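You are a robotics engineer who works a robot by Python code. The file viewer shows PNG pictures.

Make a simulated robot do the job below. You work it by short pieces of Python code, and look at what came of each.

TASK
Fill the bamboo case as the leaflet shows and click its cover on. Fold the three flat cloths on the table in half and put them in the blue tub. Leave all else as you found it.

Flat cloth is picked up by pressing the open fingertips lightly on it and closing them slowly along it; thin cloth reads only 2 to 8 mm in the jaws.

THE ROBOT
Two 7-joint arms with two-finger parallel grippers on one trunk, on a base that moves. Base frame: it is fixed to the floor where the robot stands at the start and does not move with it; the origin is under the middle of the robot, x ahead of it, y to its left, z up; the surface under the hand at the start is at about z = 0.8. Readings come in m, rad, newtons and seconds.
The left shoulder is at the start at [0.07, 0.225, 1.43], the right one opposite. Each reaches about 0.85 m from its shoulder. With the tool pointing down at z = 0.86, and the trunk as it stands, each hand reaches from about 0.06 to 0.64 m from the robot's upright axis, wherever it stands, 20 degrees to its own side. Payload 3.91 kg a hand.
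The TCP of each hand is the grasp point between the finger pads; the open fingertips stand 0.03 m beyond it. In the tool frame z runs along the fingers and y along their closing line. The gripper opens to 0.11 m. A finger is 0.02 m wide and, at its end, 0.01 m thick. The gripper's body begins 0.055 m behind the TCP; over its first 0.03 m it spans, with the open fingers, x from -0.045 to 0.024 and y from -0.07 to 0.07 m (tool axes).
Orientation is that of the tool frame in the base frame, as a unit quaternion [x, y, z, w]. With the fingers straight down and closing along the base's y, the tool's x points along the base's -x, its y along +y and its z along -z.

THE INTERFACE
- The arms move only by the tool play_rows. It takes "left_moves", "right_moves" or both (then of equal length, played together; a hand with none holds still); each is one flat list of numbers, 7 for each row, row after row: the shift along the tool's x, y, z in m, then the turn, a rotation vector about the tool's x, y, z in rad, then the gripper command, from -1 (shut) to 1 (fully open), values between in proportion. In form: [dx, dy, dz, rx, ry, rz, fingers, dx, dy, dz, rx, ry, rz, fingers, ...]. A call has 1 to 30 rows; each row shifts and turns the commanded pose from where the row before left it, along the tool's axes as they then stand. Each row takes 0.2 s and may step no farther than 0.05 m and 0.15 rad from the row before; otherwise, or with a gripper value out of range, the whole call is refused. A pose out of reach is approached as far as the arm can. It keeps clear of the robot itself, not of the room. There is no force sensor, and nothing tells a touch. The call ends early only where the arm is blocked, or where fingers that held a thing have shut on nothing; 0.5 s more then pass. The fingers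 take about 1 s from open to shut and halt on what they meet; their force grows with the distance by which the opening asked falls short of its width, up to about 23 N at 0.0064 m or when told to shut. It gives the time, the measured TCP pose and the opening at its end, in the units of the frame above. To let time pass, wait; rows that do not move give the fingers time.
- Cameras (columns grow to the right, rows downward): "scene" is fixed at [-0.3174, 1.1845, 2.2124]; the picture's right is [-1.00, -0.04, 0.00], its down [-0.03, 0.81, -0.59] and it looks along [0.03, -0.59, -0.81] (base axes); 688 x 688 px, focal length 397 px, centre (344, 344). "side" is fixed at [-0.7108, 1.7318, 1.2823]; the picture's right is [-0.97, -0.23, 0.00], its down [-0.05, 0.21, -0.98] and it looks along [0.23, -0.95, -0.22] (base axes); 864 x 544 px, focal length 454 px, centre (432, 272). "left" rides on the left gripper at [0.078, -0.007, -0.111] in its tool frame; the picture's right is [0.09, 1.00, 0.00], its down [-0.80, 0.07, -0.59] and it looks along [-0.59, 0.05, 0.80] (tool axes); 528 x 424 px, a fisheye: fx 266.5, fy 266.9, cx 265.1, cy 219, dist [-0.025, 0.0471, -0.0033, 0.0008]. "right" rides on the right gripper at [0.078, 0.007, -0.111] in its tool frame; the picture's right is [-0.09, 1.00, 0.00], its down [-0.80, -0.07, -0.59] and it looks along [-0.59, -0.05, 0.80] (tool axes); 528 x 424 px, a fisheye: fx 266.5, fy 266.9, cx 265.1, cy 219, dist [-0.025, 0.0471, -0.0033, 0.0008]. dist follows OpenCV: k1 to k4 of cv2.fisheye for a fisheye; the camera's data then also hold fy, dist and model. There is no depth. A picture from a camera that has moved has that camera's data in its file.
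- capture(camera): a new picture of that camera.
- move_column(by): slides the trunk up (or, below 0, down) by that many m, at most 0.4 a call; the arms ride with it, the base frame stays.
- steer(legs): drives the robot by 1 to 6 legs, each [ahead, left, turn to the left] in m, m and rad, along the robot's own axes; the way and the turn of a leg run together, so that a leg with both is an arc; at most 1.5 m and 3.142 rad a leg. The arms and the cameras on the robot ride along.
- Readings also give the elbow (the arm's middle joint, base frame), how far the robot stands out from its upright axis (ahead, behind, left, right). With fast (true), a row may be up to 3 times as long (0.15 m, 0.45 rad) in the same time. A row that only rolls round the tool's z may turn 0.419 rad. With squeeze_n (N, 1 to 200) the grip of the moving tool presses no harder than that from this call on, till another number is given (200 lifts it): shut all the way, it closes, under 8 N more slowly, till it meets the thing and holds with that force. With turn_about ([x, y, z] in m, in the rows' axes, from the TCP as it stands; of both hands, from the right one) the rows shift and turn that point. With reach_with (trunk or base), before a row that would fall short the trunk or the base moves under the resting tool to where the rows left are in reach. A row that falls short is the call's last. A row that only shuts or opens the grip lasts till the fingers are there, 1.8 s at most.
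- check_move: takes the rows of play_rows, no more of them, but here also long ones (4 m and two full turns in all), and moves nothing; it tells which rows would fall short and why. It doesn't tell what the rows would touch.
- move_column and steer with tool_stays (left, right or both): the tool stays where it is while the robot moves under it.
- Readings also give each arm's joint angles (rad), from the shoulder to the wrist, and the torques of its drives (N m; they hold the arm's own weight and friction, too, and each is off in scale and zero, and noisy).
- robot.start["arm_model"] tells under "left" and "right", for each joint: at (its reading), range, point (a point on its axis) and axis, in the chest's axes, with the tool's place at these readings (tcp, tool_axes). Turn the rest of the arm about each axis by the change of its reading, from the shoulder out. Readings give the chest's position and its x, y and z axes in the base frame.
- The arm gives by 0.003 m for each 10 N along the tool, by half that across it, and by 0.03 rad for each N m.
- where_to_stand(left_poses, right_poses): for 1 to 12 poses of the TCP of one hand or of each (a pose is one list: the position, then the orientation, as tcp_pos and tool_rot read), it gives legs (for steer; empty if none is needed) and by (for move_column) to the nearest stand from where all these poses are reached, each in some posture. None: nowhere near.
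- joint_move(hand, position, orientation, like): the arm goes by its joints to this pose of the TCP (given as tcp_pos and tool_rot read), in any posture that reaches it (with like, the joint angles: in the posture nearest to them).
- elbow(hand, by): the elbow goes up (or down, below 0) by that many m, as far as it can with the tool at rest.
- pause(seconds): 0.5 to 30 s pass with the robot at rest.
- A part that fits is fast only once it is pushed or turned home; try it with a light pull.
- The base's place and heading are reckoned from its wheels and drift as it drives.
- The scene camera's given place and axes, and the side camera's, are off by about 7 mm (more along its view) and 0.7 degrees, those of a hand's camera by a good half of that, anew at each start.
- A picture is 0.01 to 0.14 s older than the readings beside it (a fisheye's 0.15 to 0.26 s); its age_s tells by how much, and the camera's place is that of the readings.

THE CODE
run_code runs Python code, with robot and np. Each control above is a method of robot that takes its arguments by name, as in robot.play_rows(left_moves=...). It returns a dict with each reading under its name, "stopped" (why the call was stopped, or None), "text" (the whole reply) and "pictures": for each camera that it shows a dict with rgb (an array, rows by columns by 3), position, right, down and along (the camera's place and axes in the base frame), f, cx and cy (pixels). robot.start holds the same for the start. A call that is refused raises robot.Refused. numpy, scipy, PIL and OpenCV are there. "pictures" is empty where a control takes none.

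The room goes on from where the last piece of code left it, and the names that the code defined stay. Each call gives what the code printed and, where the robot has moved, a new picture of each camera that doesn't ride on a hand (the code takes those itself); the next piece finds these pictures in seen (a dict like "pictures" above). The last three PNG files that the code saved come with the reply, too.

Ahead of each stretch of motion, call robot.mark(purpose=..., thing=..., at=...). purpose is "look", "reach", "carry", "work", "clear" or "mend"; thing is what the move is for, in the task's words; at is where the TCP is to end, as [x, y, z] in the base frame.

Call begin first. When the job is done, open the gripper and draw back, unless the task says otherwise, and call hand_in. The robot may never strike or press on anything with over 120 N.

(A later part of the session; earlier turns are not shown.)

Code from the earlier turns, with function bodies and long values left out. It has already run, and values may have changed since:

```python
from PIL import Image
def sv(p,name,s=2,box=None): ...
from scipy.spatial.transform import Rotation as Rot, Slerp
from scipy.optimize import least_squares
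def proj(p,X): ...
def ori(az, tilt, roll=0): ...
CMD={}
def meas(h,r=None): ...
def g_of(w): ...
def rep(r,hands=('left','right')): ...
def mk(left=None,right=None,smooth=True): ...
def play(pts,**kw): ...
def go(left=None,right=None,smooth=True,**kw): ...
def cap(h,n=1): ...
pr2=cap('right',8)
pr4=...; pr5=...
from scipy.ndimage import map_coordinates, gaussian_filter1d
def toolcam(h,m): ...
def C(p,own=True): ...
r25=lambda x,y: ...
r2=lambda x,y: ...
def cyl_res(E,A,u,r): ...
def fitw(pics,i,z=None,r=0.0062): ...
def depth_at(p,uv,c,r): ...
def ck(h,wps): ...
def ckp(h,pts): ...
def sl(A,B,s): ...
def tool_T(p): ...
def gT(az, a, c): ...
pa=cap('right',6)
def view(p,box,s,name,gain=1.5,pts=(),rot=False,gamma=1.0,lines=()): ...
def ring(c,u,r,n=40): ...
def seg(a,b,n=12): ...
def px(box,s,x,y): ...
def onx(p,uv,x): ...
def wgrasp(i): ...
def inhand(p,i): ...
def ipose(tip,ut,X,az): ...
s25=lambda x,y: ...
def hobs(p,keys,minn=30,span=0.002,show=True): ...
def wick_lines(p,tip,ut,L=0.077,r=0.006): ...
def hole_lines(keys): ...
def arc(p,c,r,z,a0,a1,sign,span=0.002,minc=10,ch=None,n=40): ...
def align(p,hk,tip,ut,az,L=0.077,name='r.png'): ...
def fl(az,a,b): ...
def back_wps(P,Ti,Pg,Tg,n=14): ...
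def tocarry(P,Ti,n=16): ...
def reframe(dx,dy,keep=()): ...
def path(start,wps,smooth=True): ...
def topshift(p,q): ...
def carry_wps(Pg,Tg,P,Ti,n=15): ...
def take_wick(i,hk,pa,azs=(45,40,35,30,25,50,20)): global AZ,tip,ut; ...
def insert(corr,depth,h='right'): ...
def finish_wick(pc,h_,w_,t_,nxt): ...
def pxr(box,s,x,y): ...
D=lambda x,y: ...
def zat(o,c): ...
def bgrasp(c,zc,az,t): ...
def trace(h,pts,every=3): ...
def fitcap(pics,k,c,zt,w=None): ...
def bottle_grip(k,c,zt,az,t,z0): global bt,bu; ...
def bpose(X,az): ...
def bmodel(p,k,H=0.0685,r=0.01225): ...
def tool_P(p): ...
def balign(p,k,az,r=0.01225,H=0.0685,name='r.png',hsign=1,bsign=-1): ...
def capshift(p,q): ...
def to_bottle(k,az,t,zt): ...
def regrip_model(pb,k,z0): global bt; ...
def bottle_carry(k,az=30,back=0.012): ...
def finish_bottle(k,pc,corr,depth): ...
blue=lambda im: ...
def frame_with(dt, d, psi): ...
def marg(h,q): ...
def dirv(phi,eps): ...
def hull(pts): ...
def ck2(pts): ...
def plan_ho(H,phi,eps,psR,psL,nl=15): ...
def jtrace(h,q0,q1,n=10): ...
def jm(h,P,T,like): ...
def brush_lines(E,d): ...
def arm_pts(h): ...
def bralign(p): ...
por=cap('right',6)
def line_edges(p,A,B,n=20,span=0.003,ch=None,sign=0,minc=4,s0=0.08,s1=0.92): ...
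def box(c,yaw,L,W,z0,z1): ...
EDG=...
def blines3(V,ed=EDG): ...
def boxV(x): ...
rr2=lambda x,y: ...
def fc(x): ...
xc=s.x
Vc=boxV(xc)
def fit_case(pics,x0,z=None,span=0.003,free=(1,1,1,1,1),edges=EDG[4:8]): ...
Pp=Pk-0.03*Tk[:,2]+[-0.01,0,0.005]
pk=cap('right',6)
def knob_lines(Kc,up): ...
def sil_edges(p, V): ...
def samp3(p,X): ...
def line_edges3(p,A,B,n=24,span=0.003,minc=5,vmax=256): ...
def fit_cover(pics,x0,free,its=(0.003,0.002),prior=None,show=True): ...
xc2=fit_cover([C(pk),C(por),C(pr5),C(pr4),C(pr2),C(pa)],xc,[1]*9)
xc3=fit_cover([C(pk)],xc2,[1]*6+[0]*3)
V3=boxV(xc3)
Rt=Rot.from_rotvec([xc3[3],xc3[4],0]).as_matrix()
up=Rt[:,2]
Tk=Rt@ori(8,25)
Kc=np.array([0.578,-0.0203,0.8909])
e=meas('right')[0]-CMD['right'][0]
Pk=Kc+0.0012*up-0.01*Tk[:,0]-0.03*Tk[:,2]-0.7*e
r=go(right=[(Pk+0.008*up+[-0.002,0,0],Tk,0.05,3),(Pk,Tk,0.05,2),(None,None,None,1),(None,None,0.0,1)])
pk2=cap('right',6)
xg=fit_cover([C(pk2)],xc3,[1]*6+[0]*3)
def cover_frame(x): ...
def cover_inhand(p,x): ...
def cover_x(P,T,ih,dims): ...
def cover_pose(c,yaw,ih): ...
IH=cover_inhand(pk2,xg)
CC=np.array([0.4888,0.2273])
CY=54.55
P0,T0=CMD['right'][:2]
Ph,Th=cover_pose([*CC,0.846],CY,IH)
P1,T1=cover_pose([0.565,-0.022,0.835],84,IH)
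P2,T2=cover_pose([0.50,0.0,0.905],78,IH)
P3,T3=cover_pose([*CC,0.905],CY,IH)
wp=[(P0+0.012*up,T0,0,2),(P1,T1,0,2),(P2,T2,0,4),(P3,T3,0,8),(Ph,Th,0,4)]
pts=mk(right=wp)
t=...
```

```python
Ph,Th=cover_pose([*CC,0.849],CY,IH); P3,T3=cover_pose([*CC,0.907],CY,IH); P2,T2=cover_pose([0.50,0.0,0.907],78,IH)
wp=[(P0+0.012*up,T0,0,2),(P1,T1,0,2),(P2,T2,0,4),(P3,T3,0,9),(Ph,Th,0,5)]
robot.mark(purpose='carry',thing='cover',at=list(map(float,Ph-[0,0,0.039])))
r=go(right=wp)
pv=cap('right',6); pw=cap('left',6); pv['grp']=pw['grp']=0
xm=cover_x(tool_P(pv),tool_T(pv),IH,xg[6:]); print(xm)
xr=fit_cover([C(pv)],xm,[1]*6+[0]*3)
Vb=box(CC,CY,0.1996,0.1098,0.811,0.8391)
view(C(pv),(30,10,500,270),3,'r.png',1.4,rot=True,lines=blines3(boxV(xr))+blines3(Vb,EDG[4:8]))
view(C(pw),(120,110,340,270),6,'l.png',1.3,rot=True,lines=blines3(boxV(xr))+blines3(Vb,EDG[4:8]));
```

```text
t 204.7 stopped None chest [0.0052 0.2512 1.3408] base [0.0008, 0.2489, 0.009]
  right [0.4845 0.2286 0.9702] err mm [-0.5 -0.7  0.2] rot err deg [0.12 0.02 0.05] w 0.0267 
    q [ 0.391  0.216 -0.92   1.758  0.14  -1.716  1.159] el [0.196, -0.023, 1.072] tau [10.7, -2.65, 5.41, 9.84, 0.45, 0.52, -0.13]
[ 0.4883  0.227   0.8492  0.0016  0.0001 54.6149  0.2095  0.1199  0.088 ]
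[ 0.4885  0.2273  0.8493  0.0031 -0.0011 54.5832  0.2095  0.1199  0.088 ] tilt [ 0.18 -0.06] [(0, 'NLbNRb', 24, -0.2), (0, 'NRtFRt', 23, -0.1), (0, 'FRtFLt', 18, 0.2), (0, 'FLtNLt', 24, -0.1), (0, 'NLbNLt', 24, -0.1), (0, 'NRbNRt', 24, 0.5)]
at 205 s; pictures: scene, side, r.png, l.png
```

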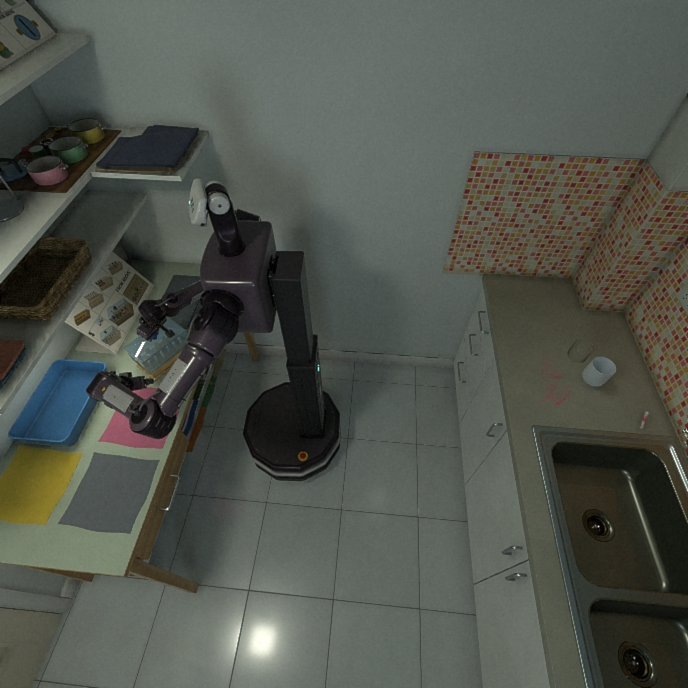

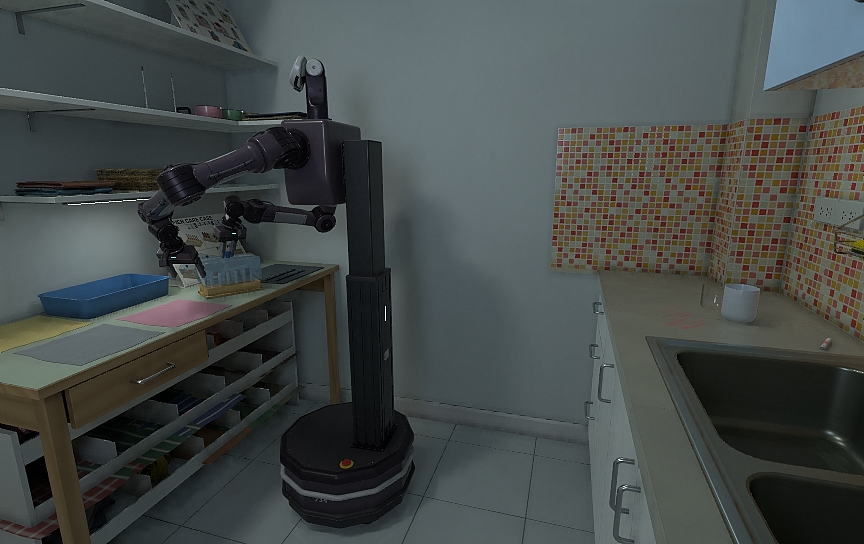

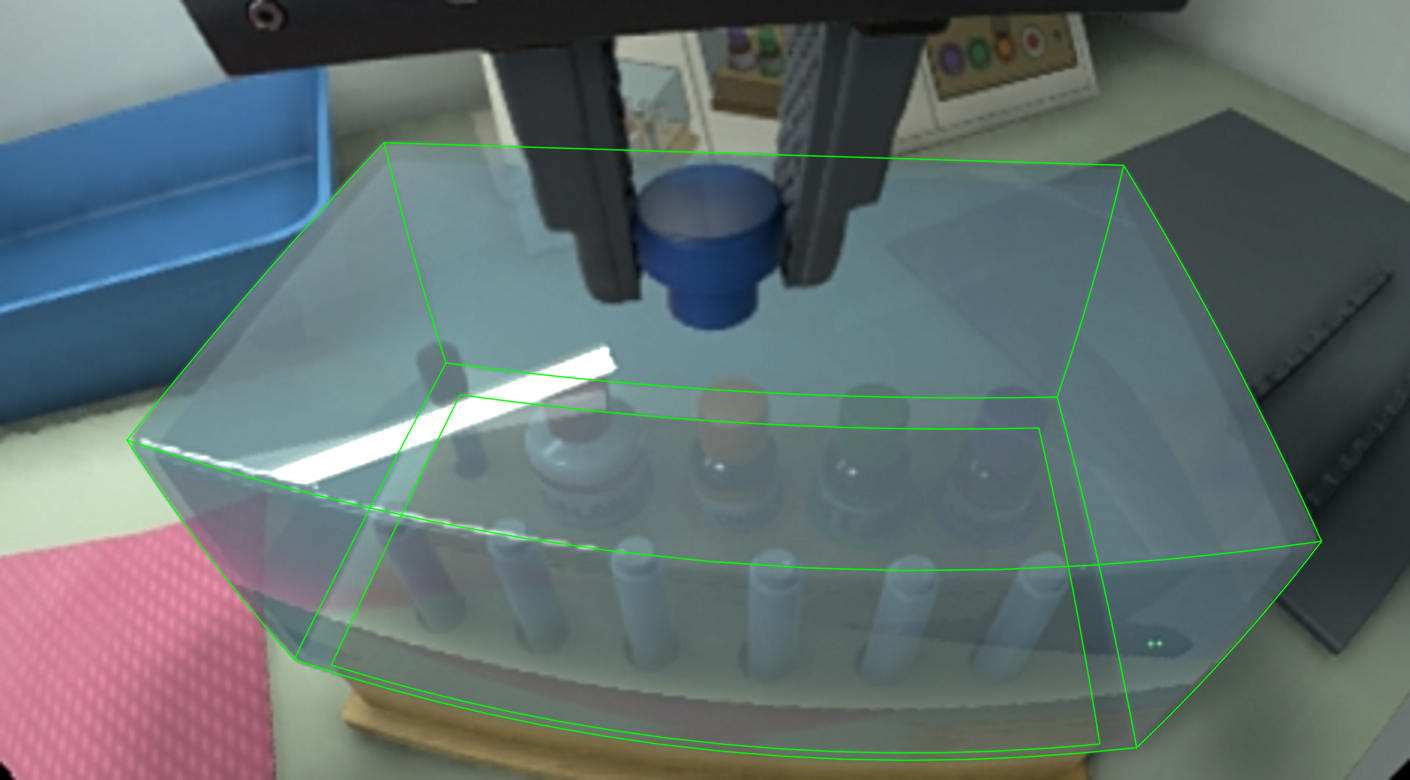

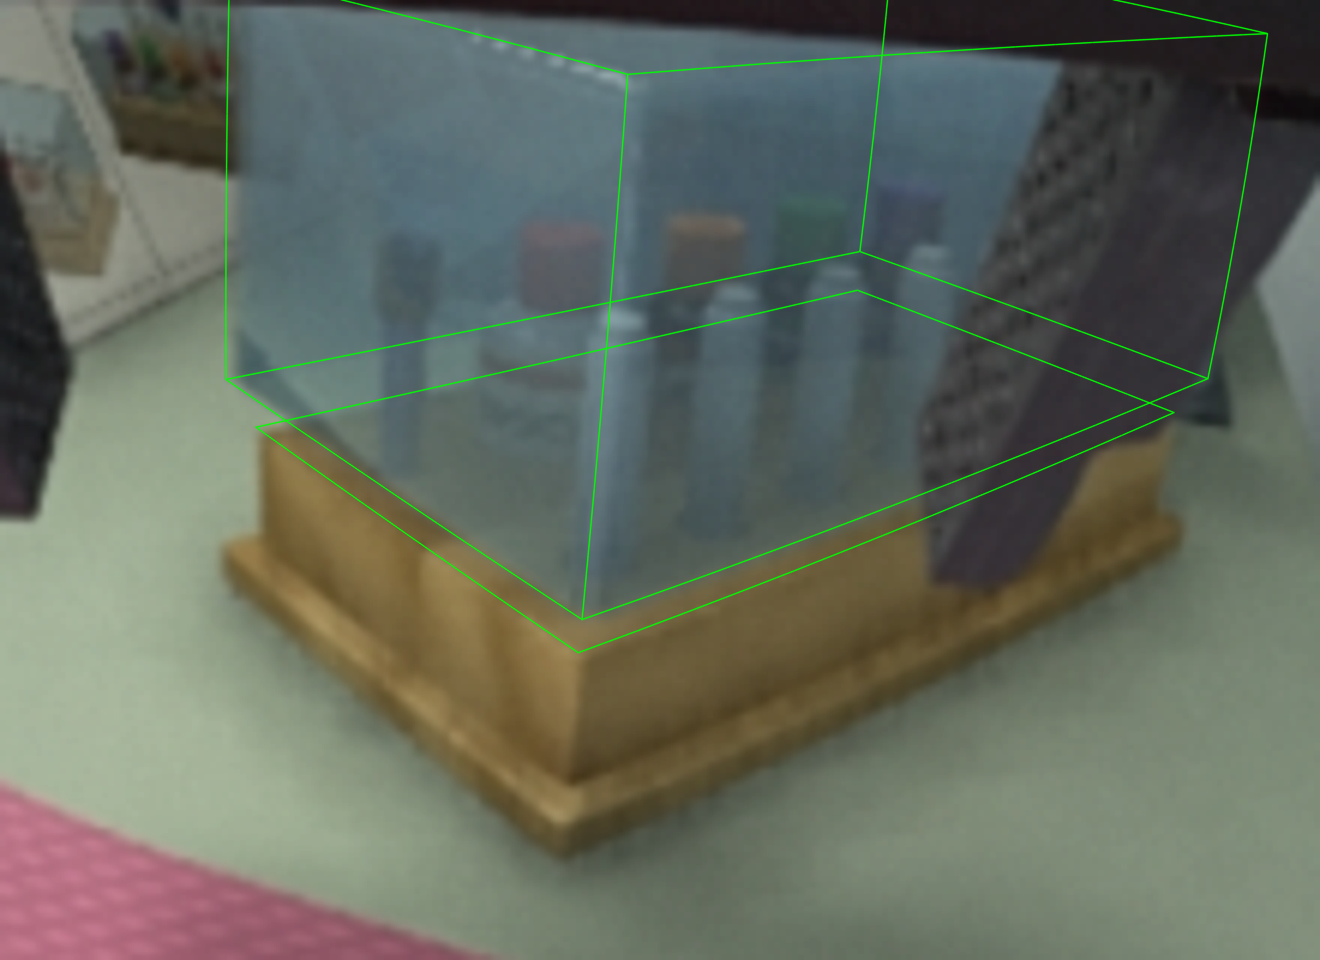

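```python
def eres(p,A,B,s0=0.1,s1=0.9,span=0.003,n=16):
    A2=A+(B-A)*s0; B2=A+(B-A)*s1; E=line_edges3(p,A2,B2,n,span,vmax=262)
    if len(E)<4: return None
    r=cyl_res(E,A,(B-A)/np.linalg.norm(B-A),0); u=(B-A)/np.linalg.norm(B-A); nn=np.cross(u,E[len(E)//2][1]); nn/=np.linalg.norm(nn)
    return round(float(np.median(r)),2),round(float(np.std(r)),2),len(E),nn.round(2)
def compare(pv,pw,xr):
    V=boxV(xr); Vb=box(CC,CY,0.1996,0.1098,0.812,0.8391)
    for nm,p,lst in (('L',C(pw),[('cover',V,'FLb','FLt',0.05,0.9),('case',Vb,'FLb','FLt',0.05,0.9),('cover',V,'FLb','NLb',0.1,0.9),('case',Vb,'FLt','NLt',0.1,0.9),('cover',V,'NLb','NRb',0.05,0.4),('case',Vb,'NLt','NRt',0.05,0.4),('case',Vb,'NRb','NRt',0.05,0.7),('case',Vb,'NLb','NLt',0.1,0.9)]),
                     ('R',C(pv),[('cover',V,'NLb','NLt',0.05,0.9),('case',Vb,'NLb','NLt',0.05,0.9),('cover',V,'NRb','NRt',0.05,0.9),('case',Vb,'NRb','NRt',0.05,0.9)])):
        for w,VV,a,b,s0,s1 in lst: print(nm,w,a,b,eres(p,VV[a],VV[b],s0,s1))
compare(pv,pw,xr)
Vp=box(CC,CY,0.2115,0.1215,0.80,0.811)
a=view(C(pv),(110,0,450,75),4.5,None,1.6,rot=True,lines=blines3(Vb)+blines3(Vp)); b=view(C(pv),(110,0,450,75),4.5,None,1.6,rot=True)
Image.fromarray(np.vstack([a,b])).save('r.png')
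```

```text
L cover FLb FLt (-1.8, 1.49, 15, array([0.9 , 0.44, 0.  ]))
L case FLb FLt (-0.8, 0.14, 16, array([ 0.9 ,  0.43, -0.  ]))
L cover FLb NLb (0.5, 0.67, 16, array([-0.37, -0.52,  0.77]))
L case FLt NLt (-0.2, 0.53, 16, array([-0.39, -0.54,  0.74]))
L cover NLb NRb (-1.0, 0.23, 16, array([ 0.5 , -0.36,  0.79]))
L case NLt NRt (0.4, 1.91, 16, array([ 0.51, -0.36,  0.78]))
L case NRb NRt (-0.85, 0.23, 16, array([ 0.98, -0.17,  0.  ]))
L case NLb NLt (-0.7, 0.13, 16, array([ 0.98,  0.21, -0.  ]))
R cover NLb NLt (-0.1, 0.15, 16, array([-0.47,  0.88,  0.  ]))
R case NLb NLt (-0.2, 0.35, 16, array([-0.42,  0.91,  0.  ]))
R cover NRb NRt (0.8, 0.45, 16, array([1.  , 0.01, 0.  ]))
R case NRb NRt (0.5, 0.9, 16, array([ 1.  ,  0.08, -0.  ]))
at 205 s; pictures: r.png
```

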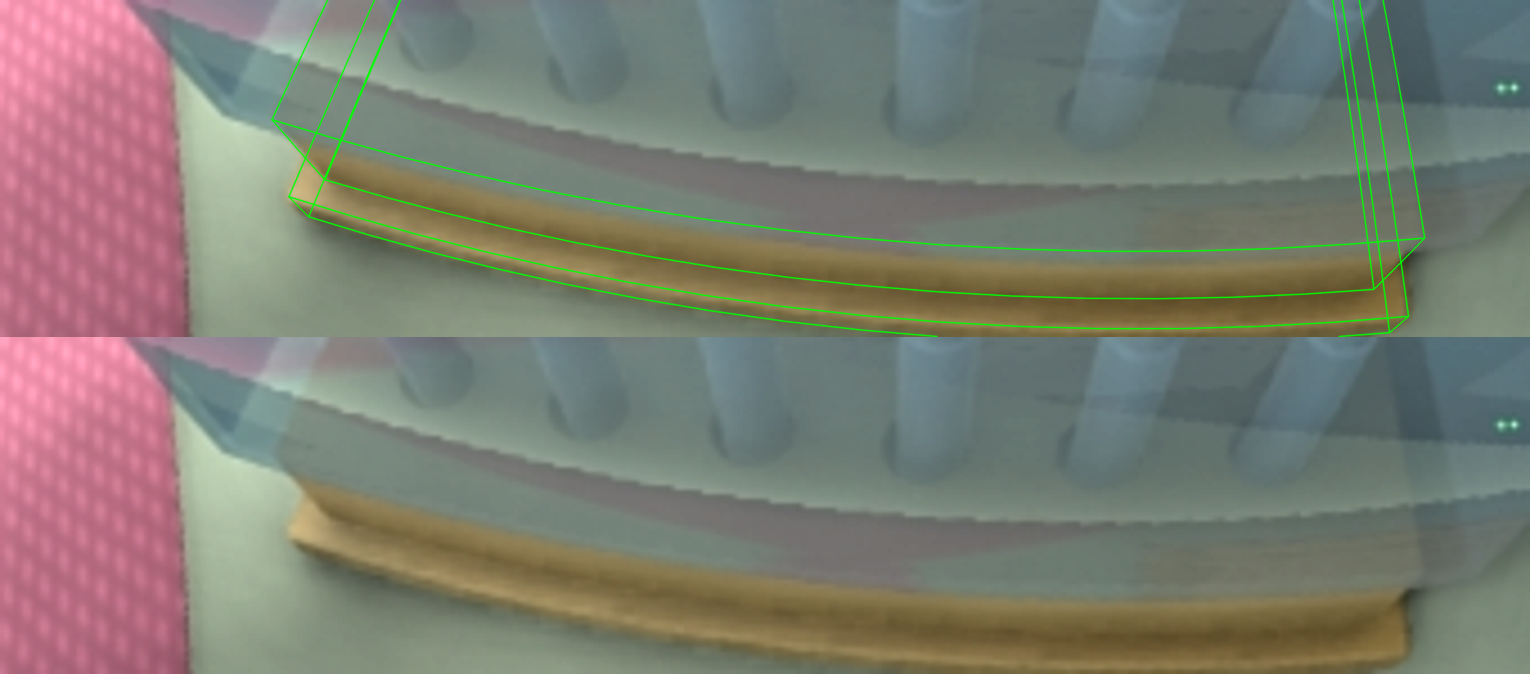

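```python
Pc=CMD['right'][0]+[0.0003,0,0]
r=go(right=[(Pc-[0,0,0.007],None,None,1),(Pc-[0,0,0.016],None,None,3)])
pv=cap('right',4); pw=cap('left',4); pv['grp']=pw['grp']=0
xm=cover_x(tool_P(pv),tool_T(pv),IH,xg[6:]); print(xm)
xr=fit_cover([C(pv)],xm,[1]*6+[0]*3)
view(C(pw),(120,110,340,270),5,'l.png',1.3,rot=True,lines=blines3(Vb,EDG[8:]));
```

```text
t 205.7 stopped None chest [0.0052 0.2512 1.3408] base [0.0008, 0.2489, 0.009]
  right [0.4856 0.2284 0.9546] err mm [ 0.3 -0.9  0.6] rot err deg [0.12 0.02 0.05] w 0.0267 
    q [ 0.384  0.22  -0.93   1.724  0.145 -1.676  1.168] el [0.194, -0.024, 1.071] tau [9.77, -2.39, 4.7, 10.35, 0.54, 0.49, -0.13]
[ 0.4894  0.2267  0.8335  0.0012  0.0002 54.6097  0.2095  0.1199  0.088 ]
[ 0.4896  0.227   0.8336  0.0021 -0.0009 54.568   0.2095  0.1199  0.088 ] tilt [ 0.12 -0.05] [(0, 'NLbNRb', 24, -0.3), (0, 'NRtFRt', 23, -0.1), (0, 'FRtFLt', 18, 0.2), (0, 'FLtNLt', 24, -0.1), (0, 'NLbNLt', 24, -0.2), (0, 'NRbNRt', 24, 0.4)]
at 206 s; pictures: scene, side, l.png
```

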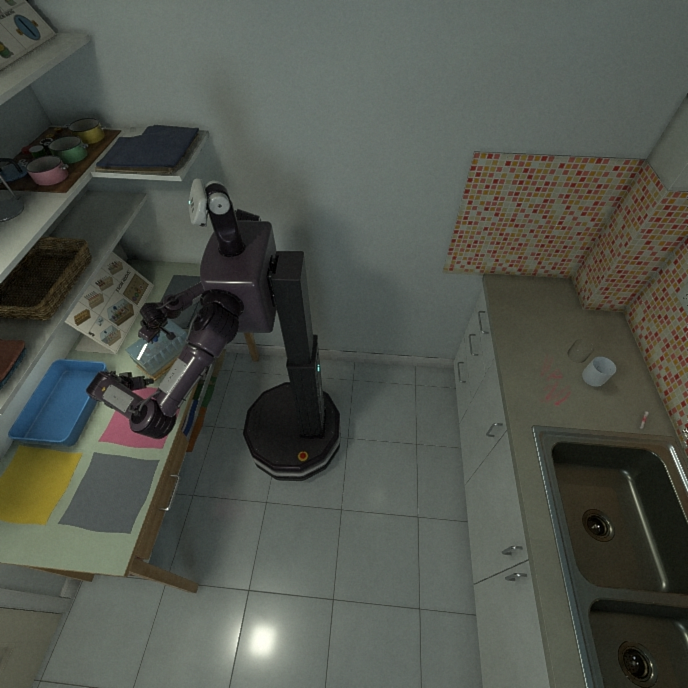

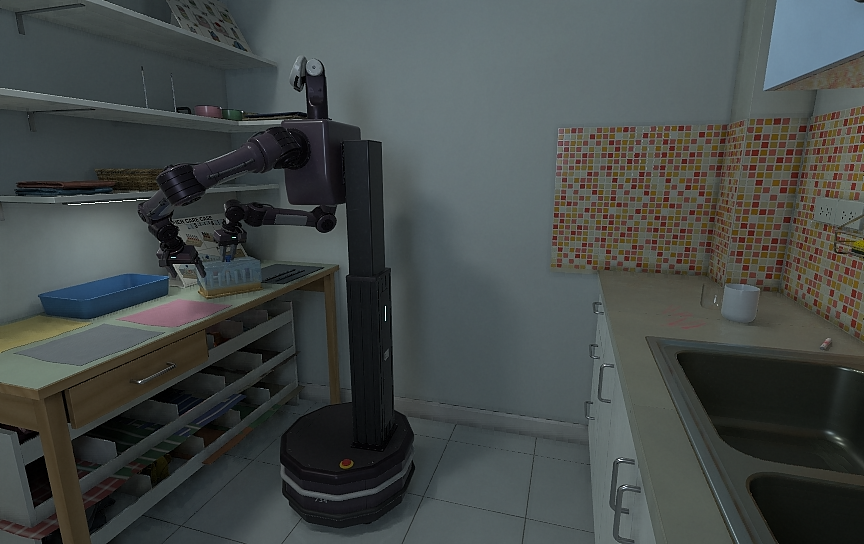

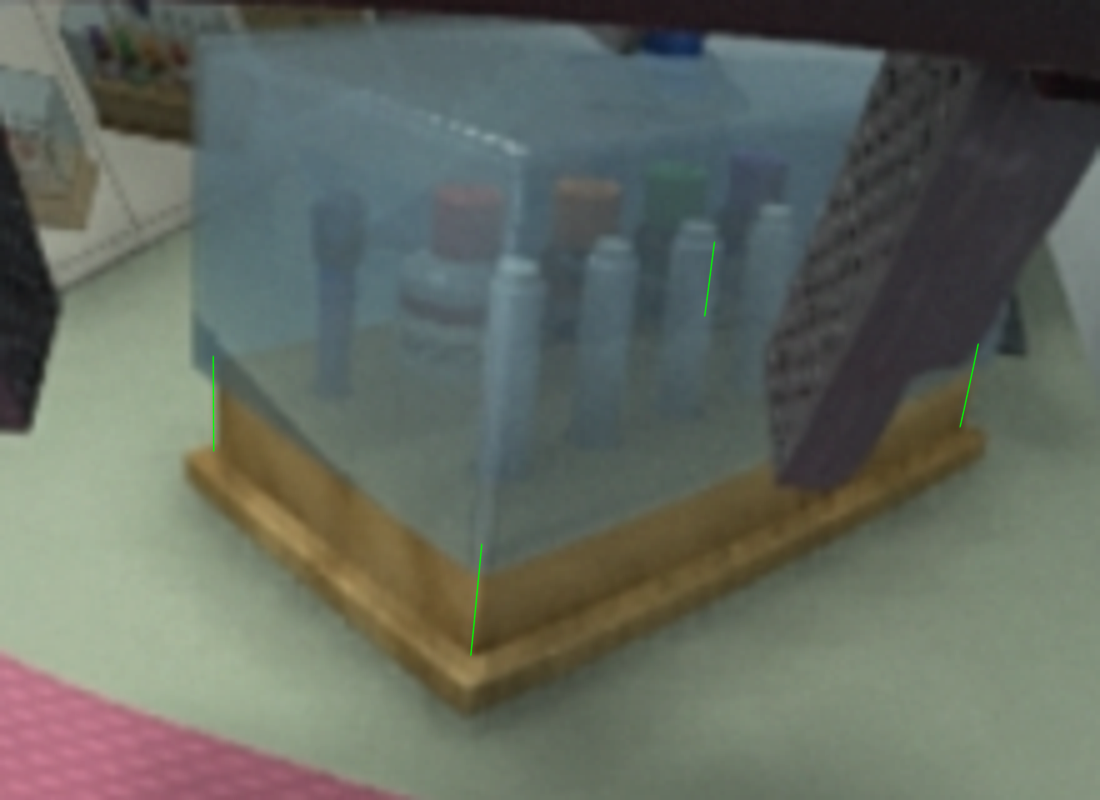

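```python
robot.mark(purpose='work',thing='cover',at=[0.485,0.229,0.931])
Pc=CMD['right'][0]+[-0.0007,0.0002,0]
def cstate(tag):
    global pv,pw
    pv=cap('right',3); pw=cap('left',4); pv['grp']=pw['grp']=0
    xm=cover_x(tool_P(pv),tool_T(pv),IH,xg[6:]); xr=fit_cover([C(pv)],xm,[1]*6+[0]*3,show=False); print(tag,'by arm',xm[:3].round(4),'seen',xr[:3].round(4),np.degrees(xr[3:5]).round(2),xr[5].round(2))
    return view(C(pw),(170,115,310,175),8,None,1.5,rot=True)
r=go(right=[(Pc-[0,0,0.016],None,None,3),(Pc-[0,0,0.0245],None,None,3)])
ia=cstate('a'); Image.fromarray(ia).save('l.png')
```

```text
t 207.2 stopped None chest [0.0048 0.2511 1.341 ] base [0.0008, 0.2489, 0.009]
  right [0.4854 0.2286 0.9329] err mm [ 0.8 -0.9  3.4] rot err deg [ 0.09 -0.09  0.06] w 0.0267 
    q [ 0.374  0.223 -0.951  1.677  0.154 -1.62   1.18 ] el [0.191, -0.025, 1.07] tau [7.4, -2.3, 2.42, 7.07, 0.35, -0.09, 0.03]
a by arm [0.4893 0.2269 0.8117] seen [0.4892 0.2271 0.8117] [ 0.33 -0.03] 54.76
at 207 s; pictures: scene, side, l.png
```

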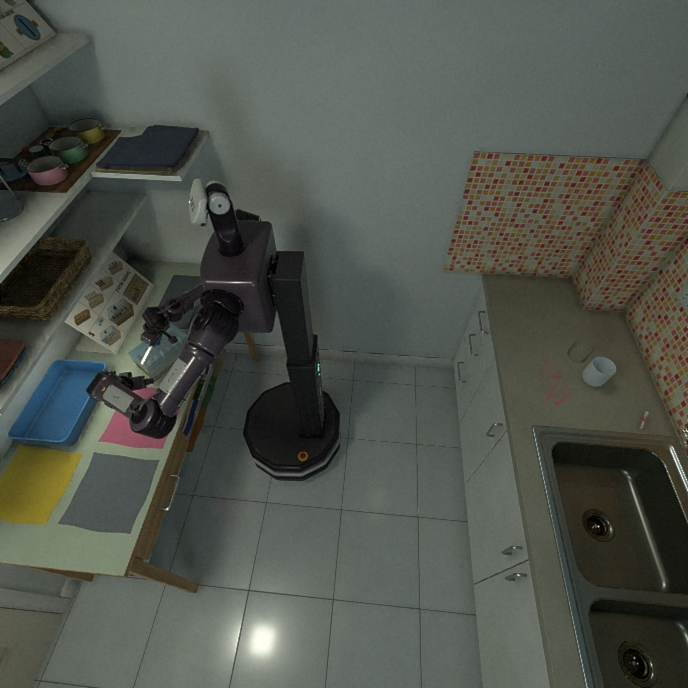

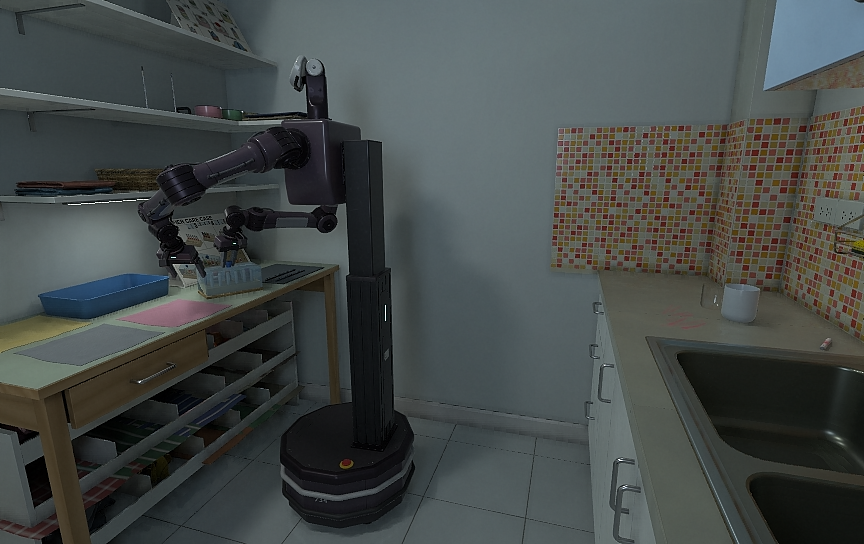

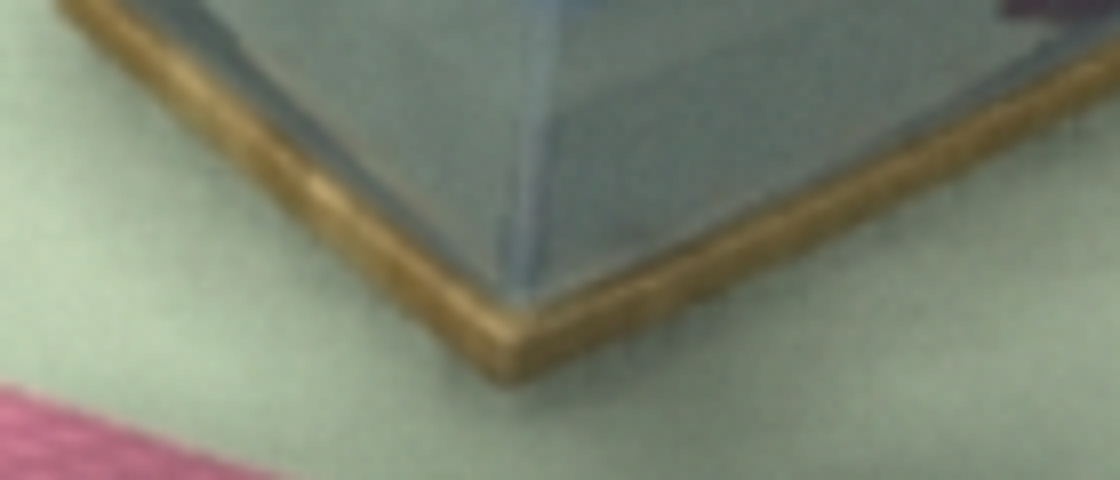

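```python
Pc=CMD['right'][0].copy()
r=go(right=[(Pc-[0,0,0.008],None,None,3),(None,None,None,1)])
ib=cstate('b'); Image.fromarray(np.vstack([ia,ib])).save('l.png')
```

```text
t 208.1 stopped None chest [0.0029 0.2504 1.3411] base [0.0008, 0.2489, 0.009]
  right [0.4859 0.2284 0.9317] err mm [ 1.3 -1.1 10.2] rot err deg [-0.   -0.56  0.05] w 0.0267 
    q [ 0.379  0.225 -0.958  1.669  0.157 -1.609  1.185] el [0.192, -0.025, 1.07] tau [2.07, -1.0, -1.54, 2.01, -0.37, -0.07, 0.06]
b by arm [0.4908 0.2268 0.8106] seen [0.4896 0.227  0.8107] [0.34 0.13] 54.76
at 208 s; pictures: scene, side, l.png
```

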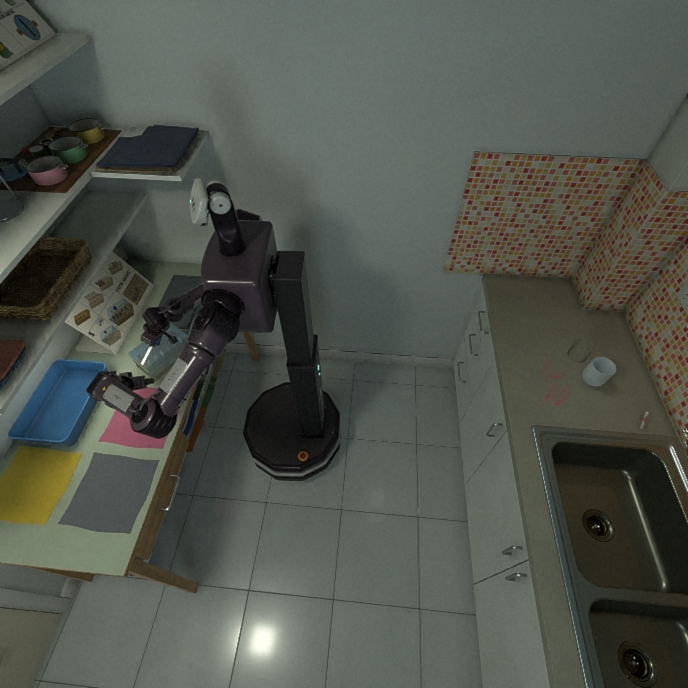

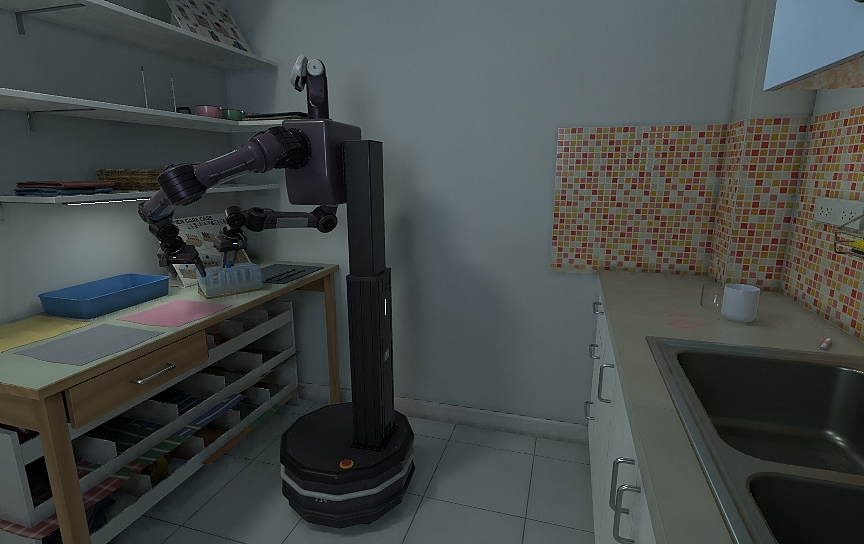

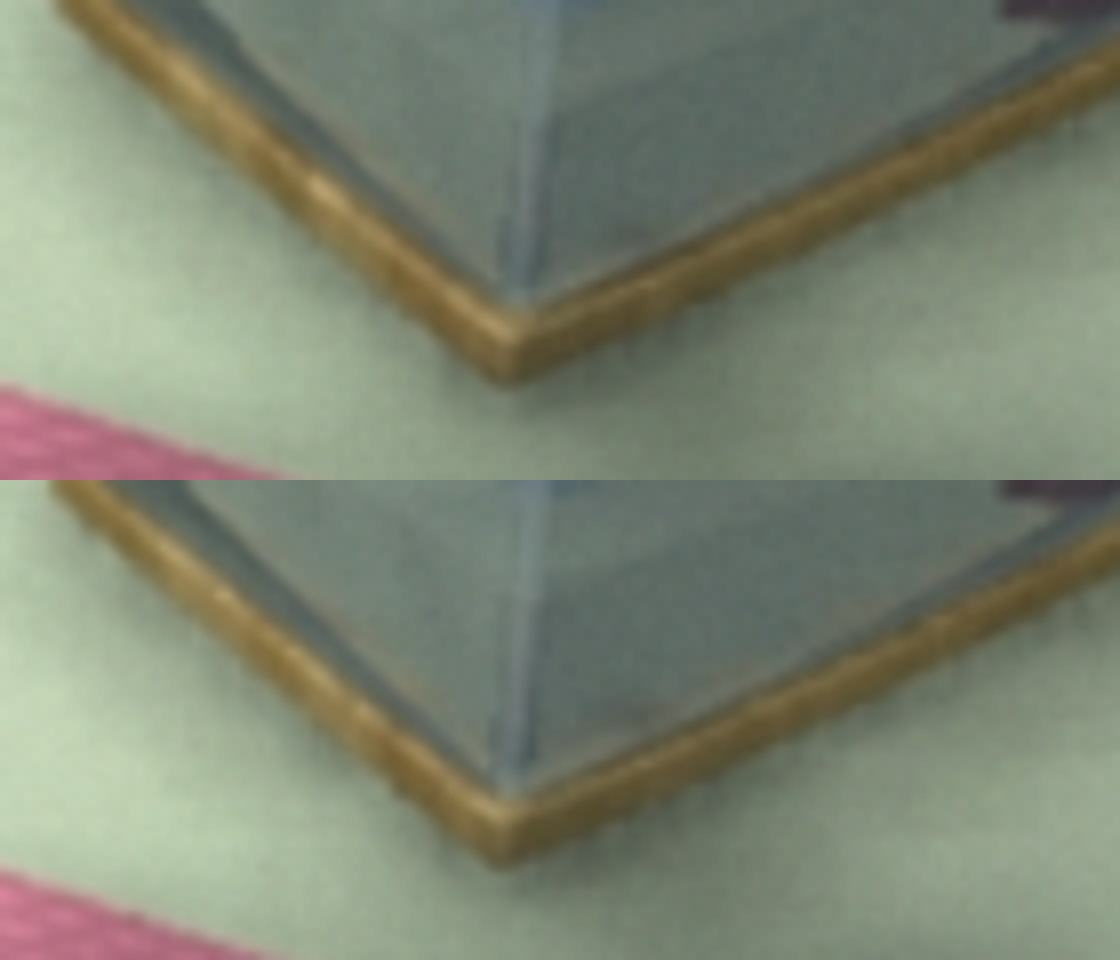

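```python
Pseat=meas('right')[0].copy(); Pc=CMD['right'][0].copy()
r=go(right=[([Pc[0],Pc[1],Pseat[2]+0.0045],None,None,4),(None,None,None,1)])
ic=cstate('c'); Image.fromarray(np.vstack([ib,ic])).save('l.png')
```

```text
t 209.4 stopped None chest [0.0063 0.2513 1.3407] base [0.0008, 0.249, 0.009]
  right [0.485  0.2287 0.934 ] err mm [ 0.4 -0.8 -2.2] rot err deg [0.12 0.13 0.16] w 0.0267 
    q [ 0.372  0.225 -0.949  1.686  0.155 -1.627  1.176] el [0.19, -0.025, 1.069] tau [13.32, -3.64, 6.24, 14.21, 0.83, 0.86, 0.0]
c by arm [0.4883 0.2271 0.8129] seen [0.4877 0.2271 0.813 ] [0.13 0.63] 54.75
at 209 s; pictures: scene, side, l.png
```

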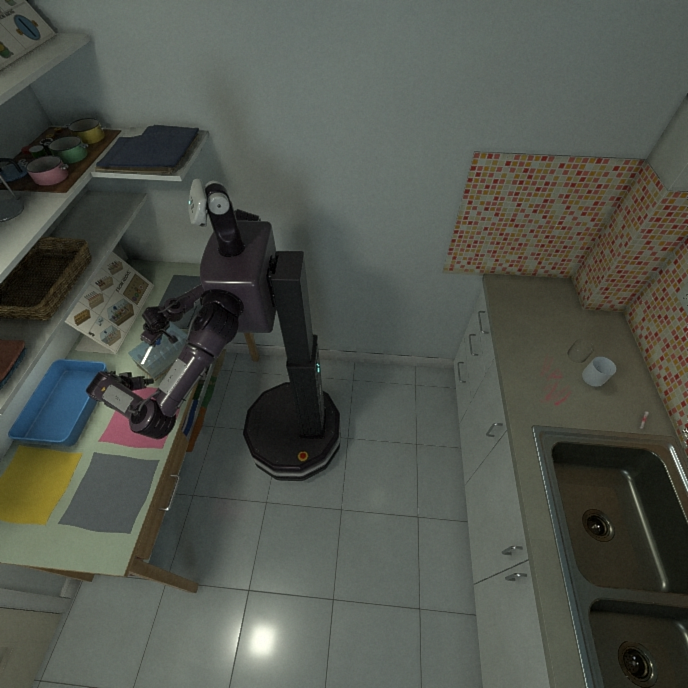

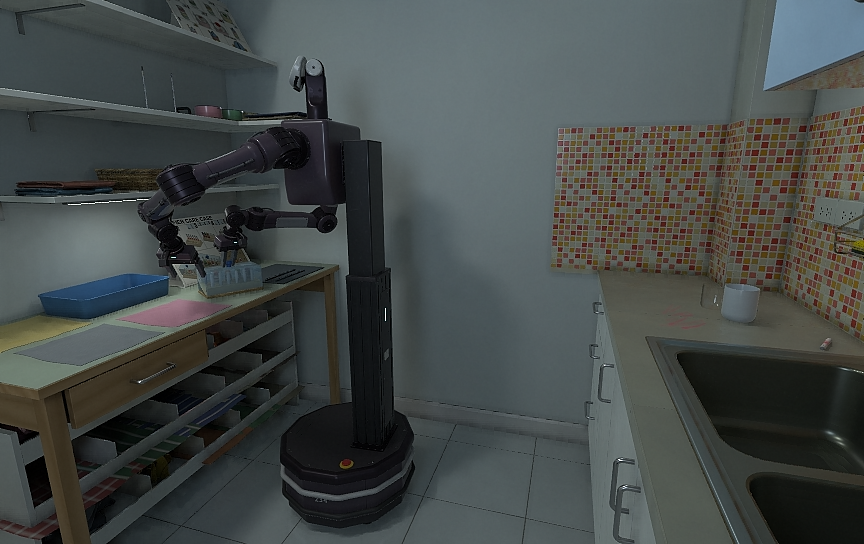

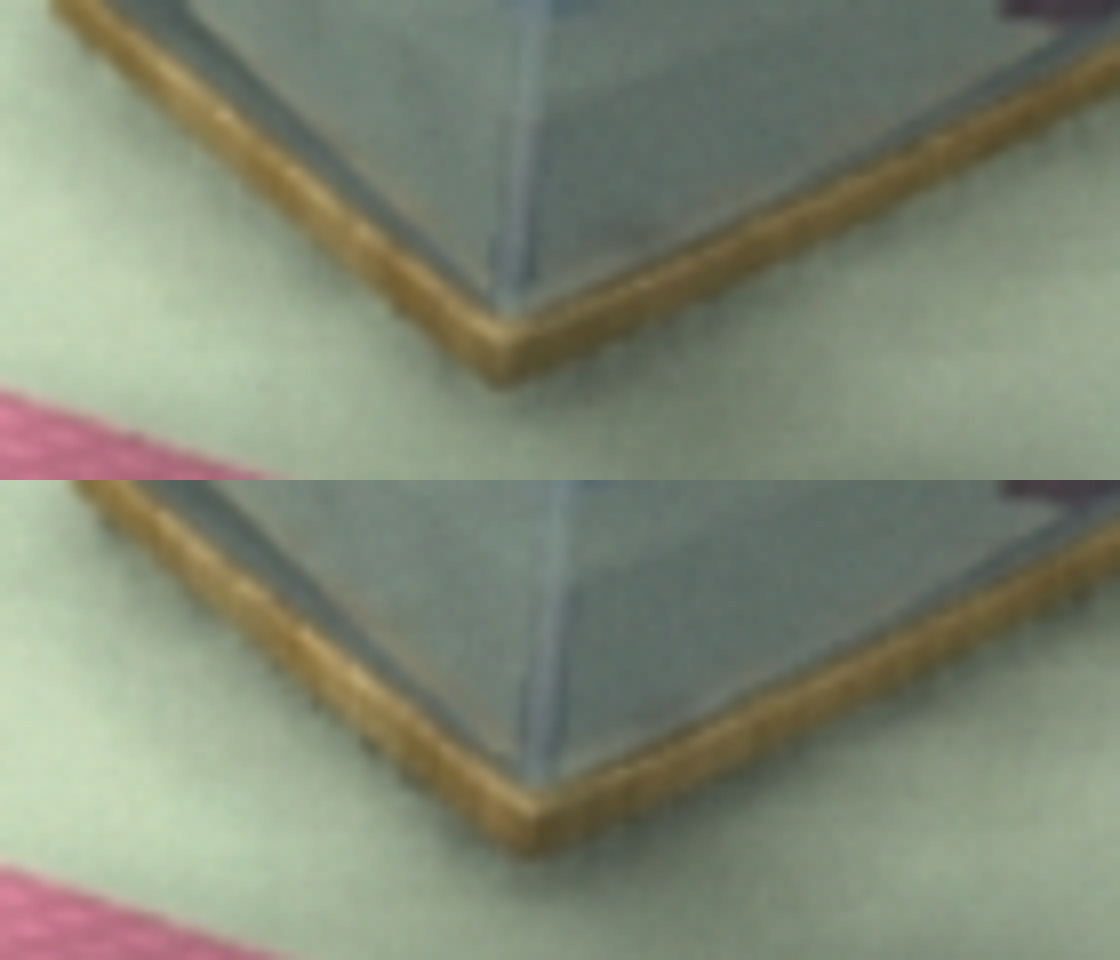

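```python
Pc=CMD['right'][0].copy(); T=CMD['right'][1]
r=go(right=[([Pc[0],Pc[1],Pseat[2]-0.001],None,None,2),(None,None,None,1)])
robot.mark(purpose='clear',thing='cover',at=[0.47,0.235,0.975])
r=go(right=[(None,None,0.048,1),(CMD['right'][0]-0.045*T[:,2],T,0.048,3)])
pz=cap('right',5); pw=cap('left',5); pz['grp']=pw['grp']=0
xr=fit_cover([C(pz)],[0.4885,0.227,0.811,0,0,54.7,*xg[6:]],[1]*6+[0]*3)
view(C(pz),(0,0,528,280),2.5,'r.png',1.4,rot=True)
view(C(pr4),(290,90,528,215),6,'r4.png',1.5,rot=True)
sv(np.clip(seen['side']['rgb']*1.8,0,255).astype(np.uint8),'sd.png',3,(0,260,440,544))
```

```text
t 210.1 stopped None chest [0.0049 0.251  1.341 ] base [0.0008, 0.2489, 0.009]
  right [0.4845 0.2283 0.9317] err mm [-0.1 -1.2  1. ] rot err deg [ 0.09 -0.09  0.06] w 0.0267 
    q [ 0.37   0.225 -0.951  1.679  0.157 -1.616  1.178] el [0.19, -0.026, 1.069] tau [10.96, -2.97, 4.24, 9.77, 0.49, 0.75, 0.0]
t 211.8 stopped None chest [0.0048 0.2513 1.3408] base [0.0008, 0.249, 0.009]
  right [0.467  0.2363 0.9717] err mm [-0.3 -0.9  0.1] rot err deg [0.12 0.02 0.05] w 0.0478 
    q [ 0.393  0.232 -0.972  1.794  0.162 -1.742  1.192] el [0.196, -0.027, 1.072] tau [9.12, -2.06, 4.62, 9.61, 0.52, 0.42, -0.01]
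[ 0.4868  0.2279  0.8122  0.0063  0.005  54.7622  0.2095  0.1199  0.088 ] tilt [0.36 0.29] [(0, 'NLbNRb', 24, -0.2), (0, 'NRtFRt', 23, -0.2), (0, 'FRtFLt', 19, 0.3), (0, 'FLtNLt', 24, -0.1), (0, 'NLbNLt', 24, -0.1), (0, 'NRbNRt', 24, 0.2)]
at 212 s; pictures: scene, side, r.png, r4.png, sd.png
```

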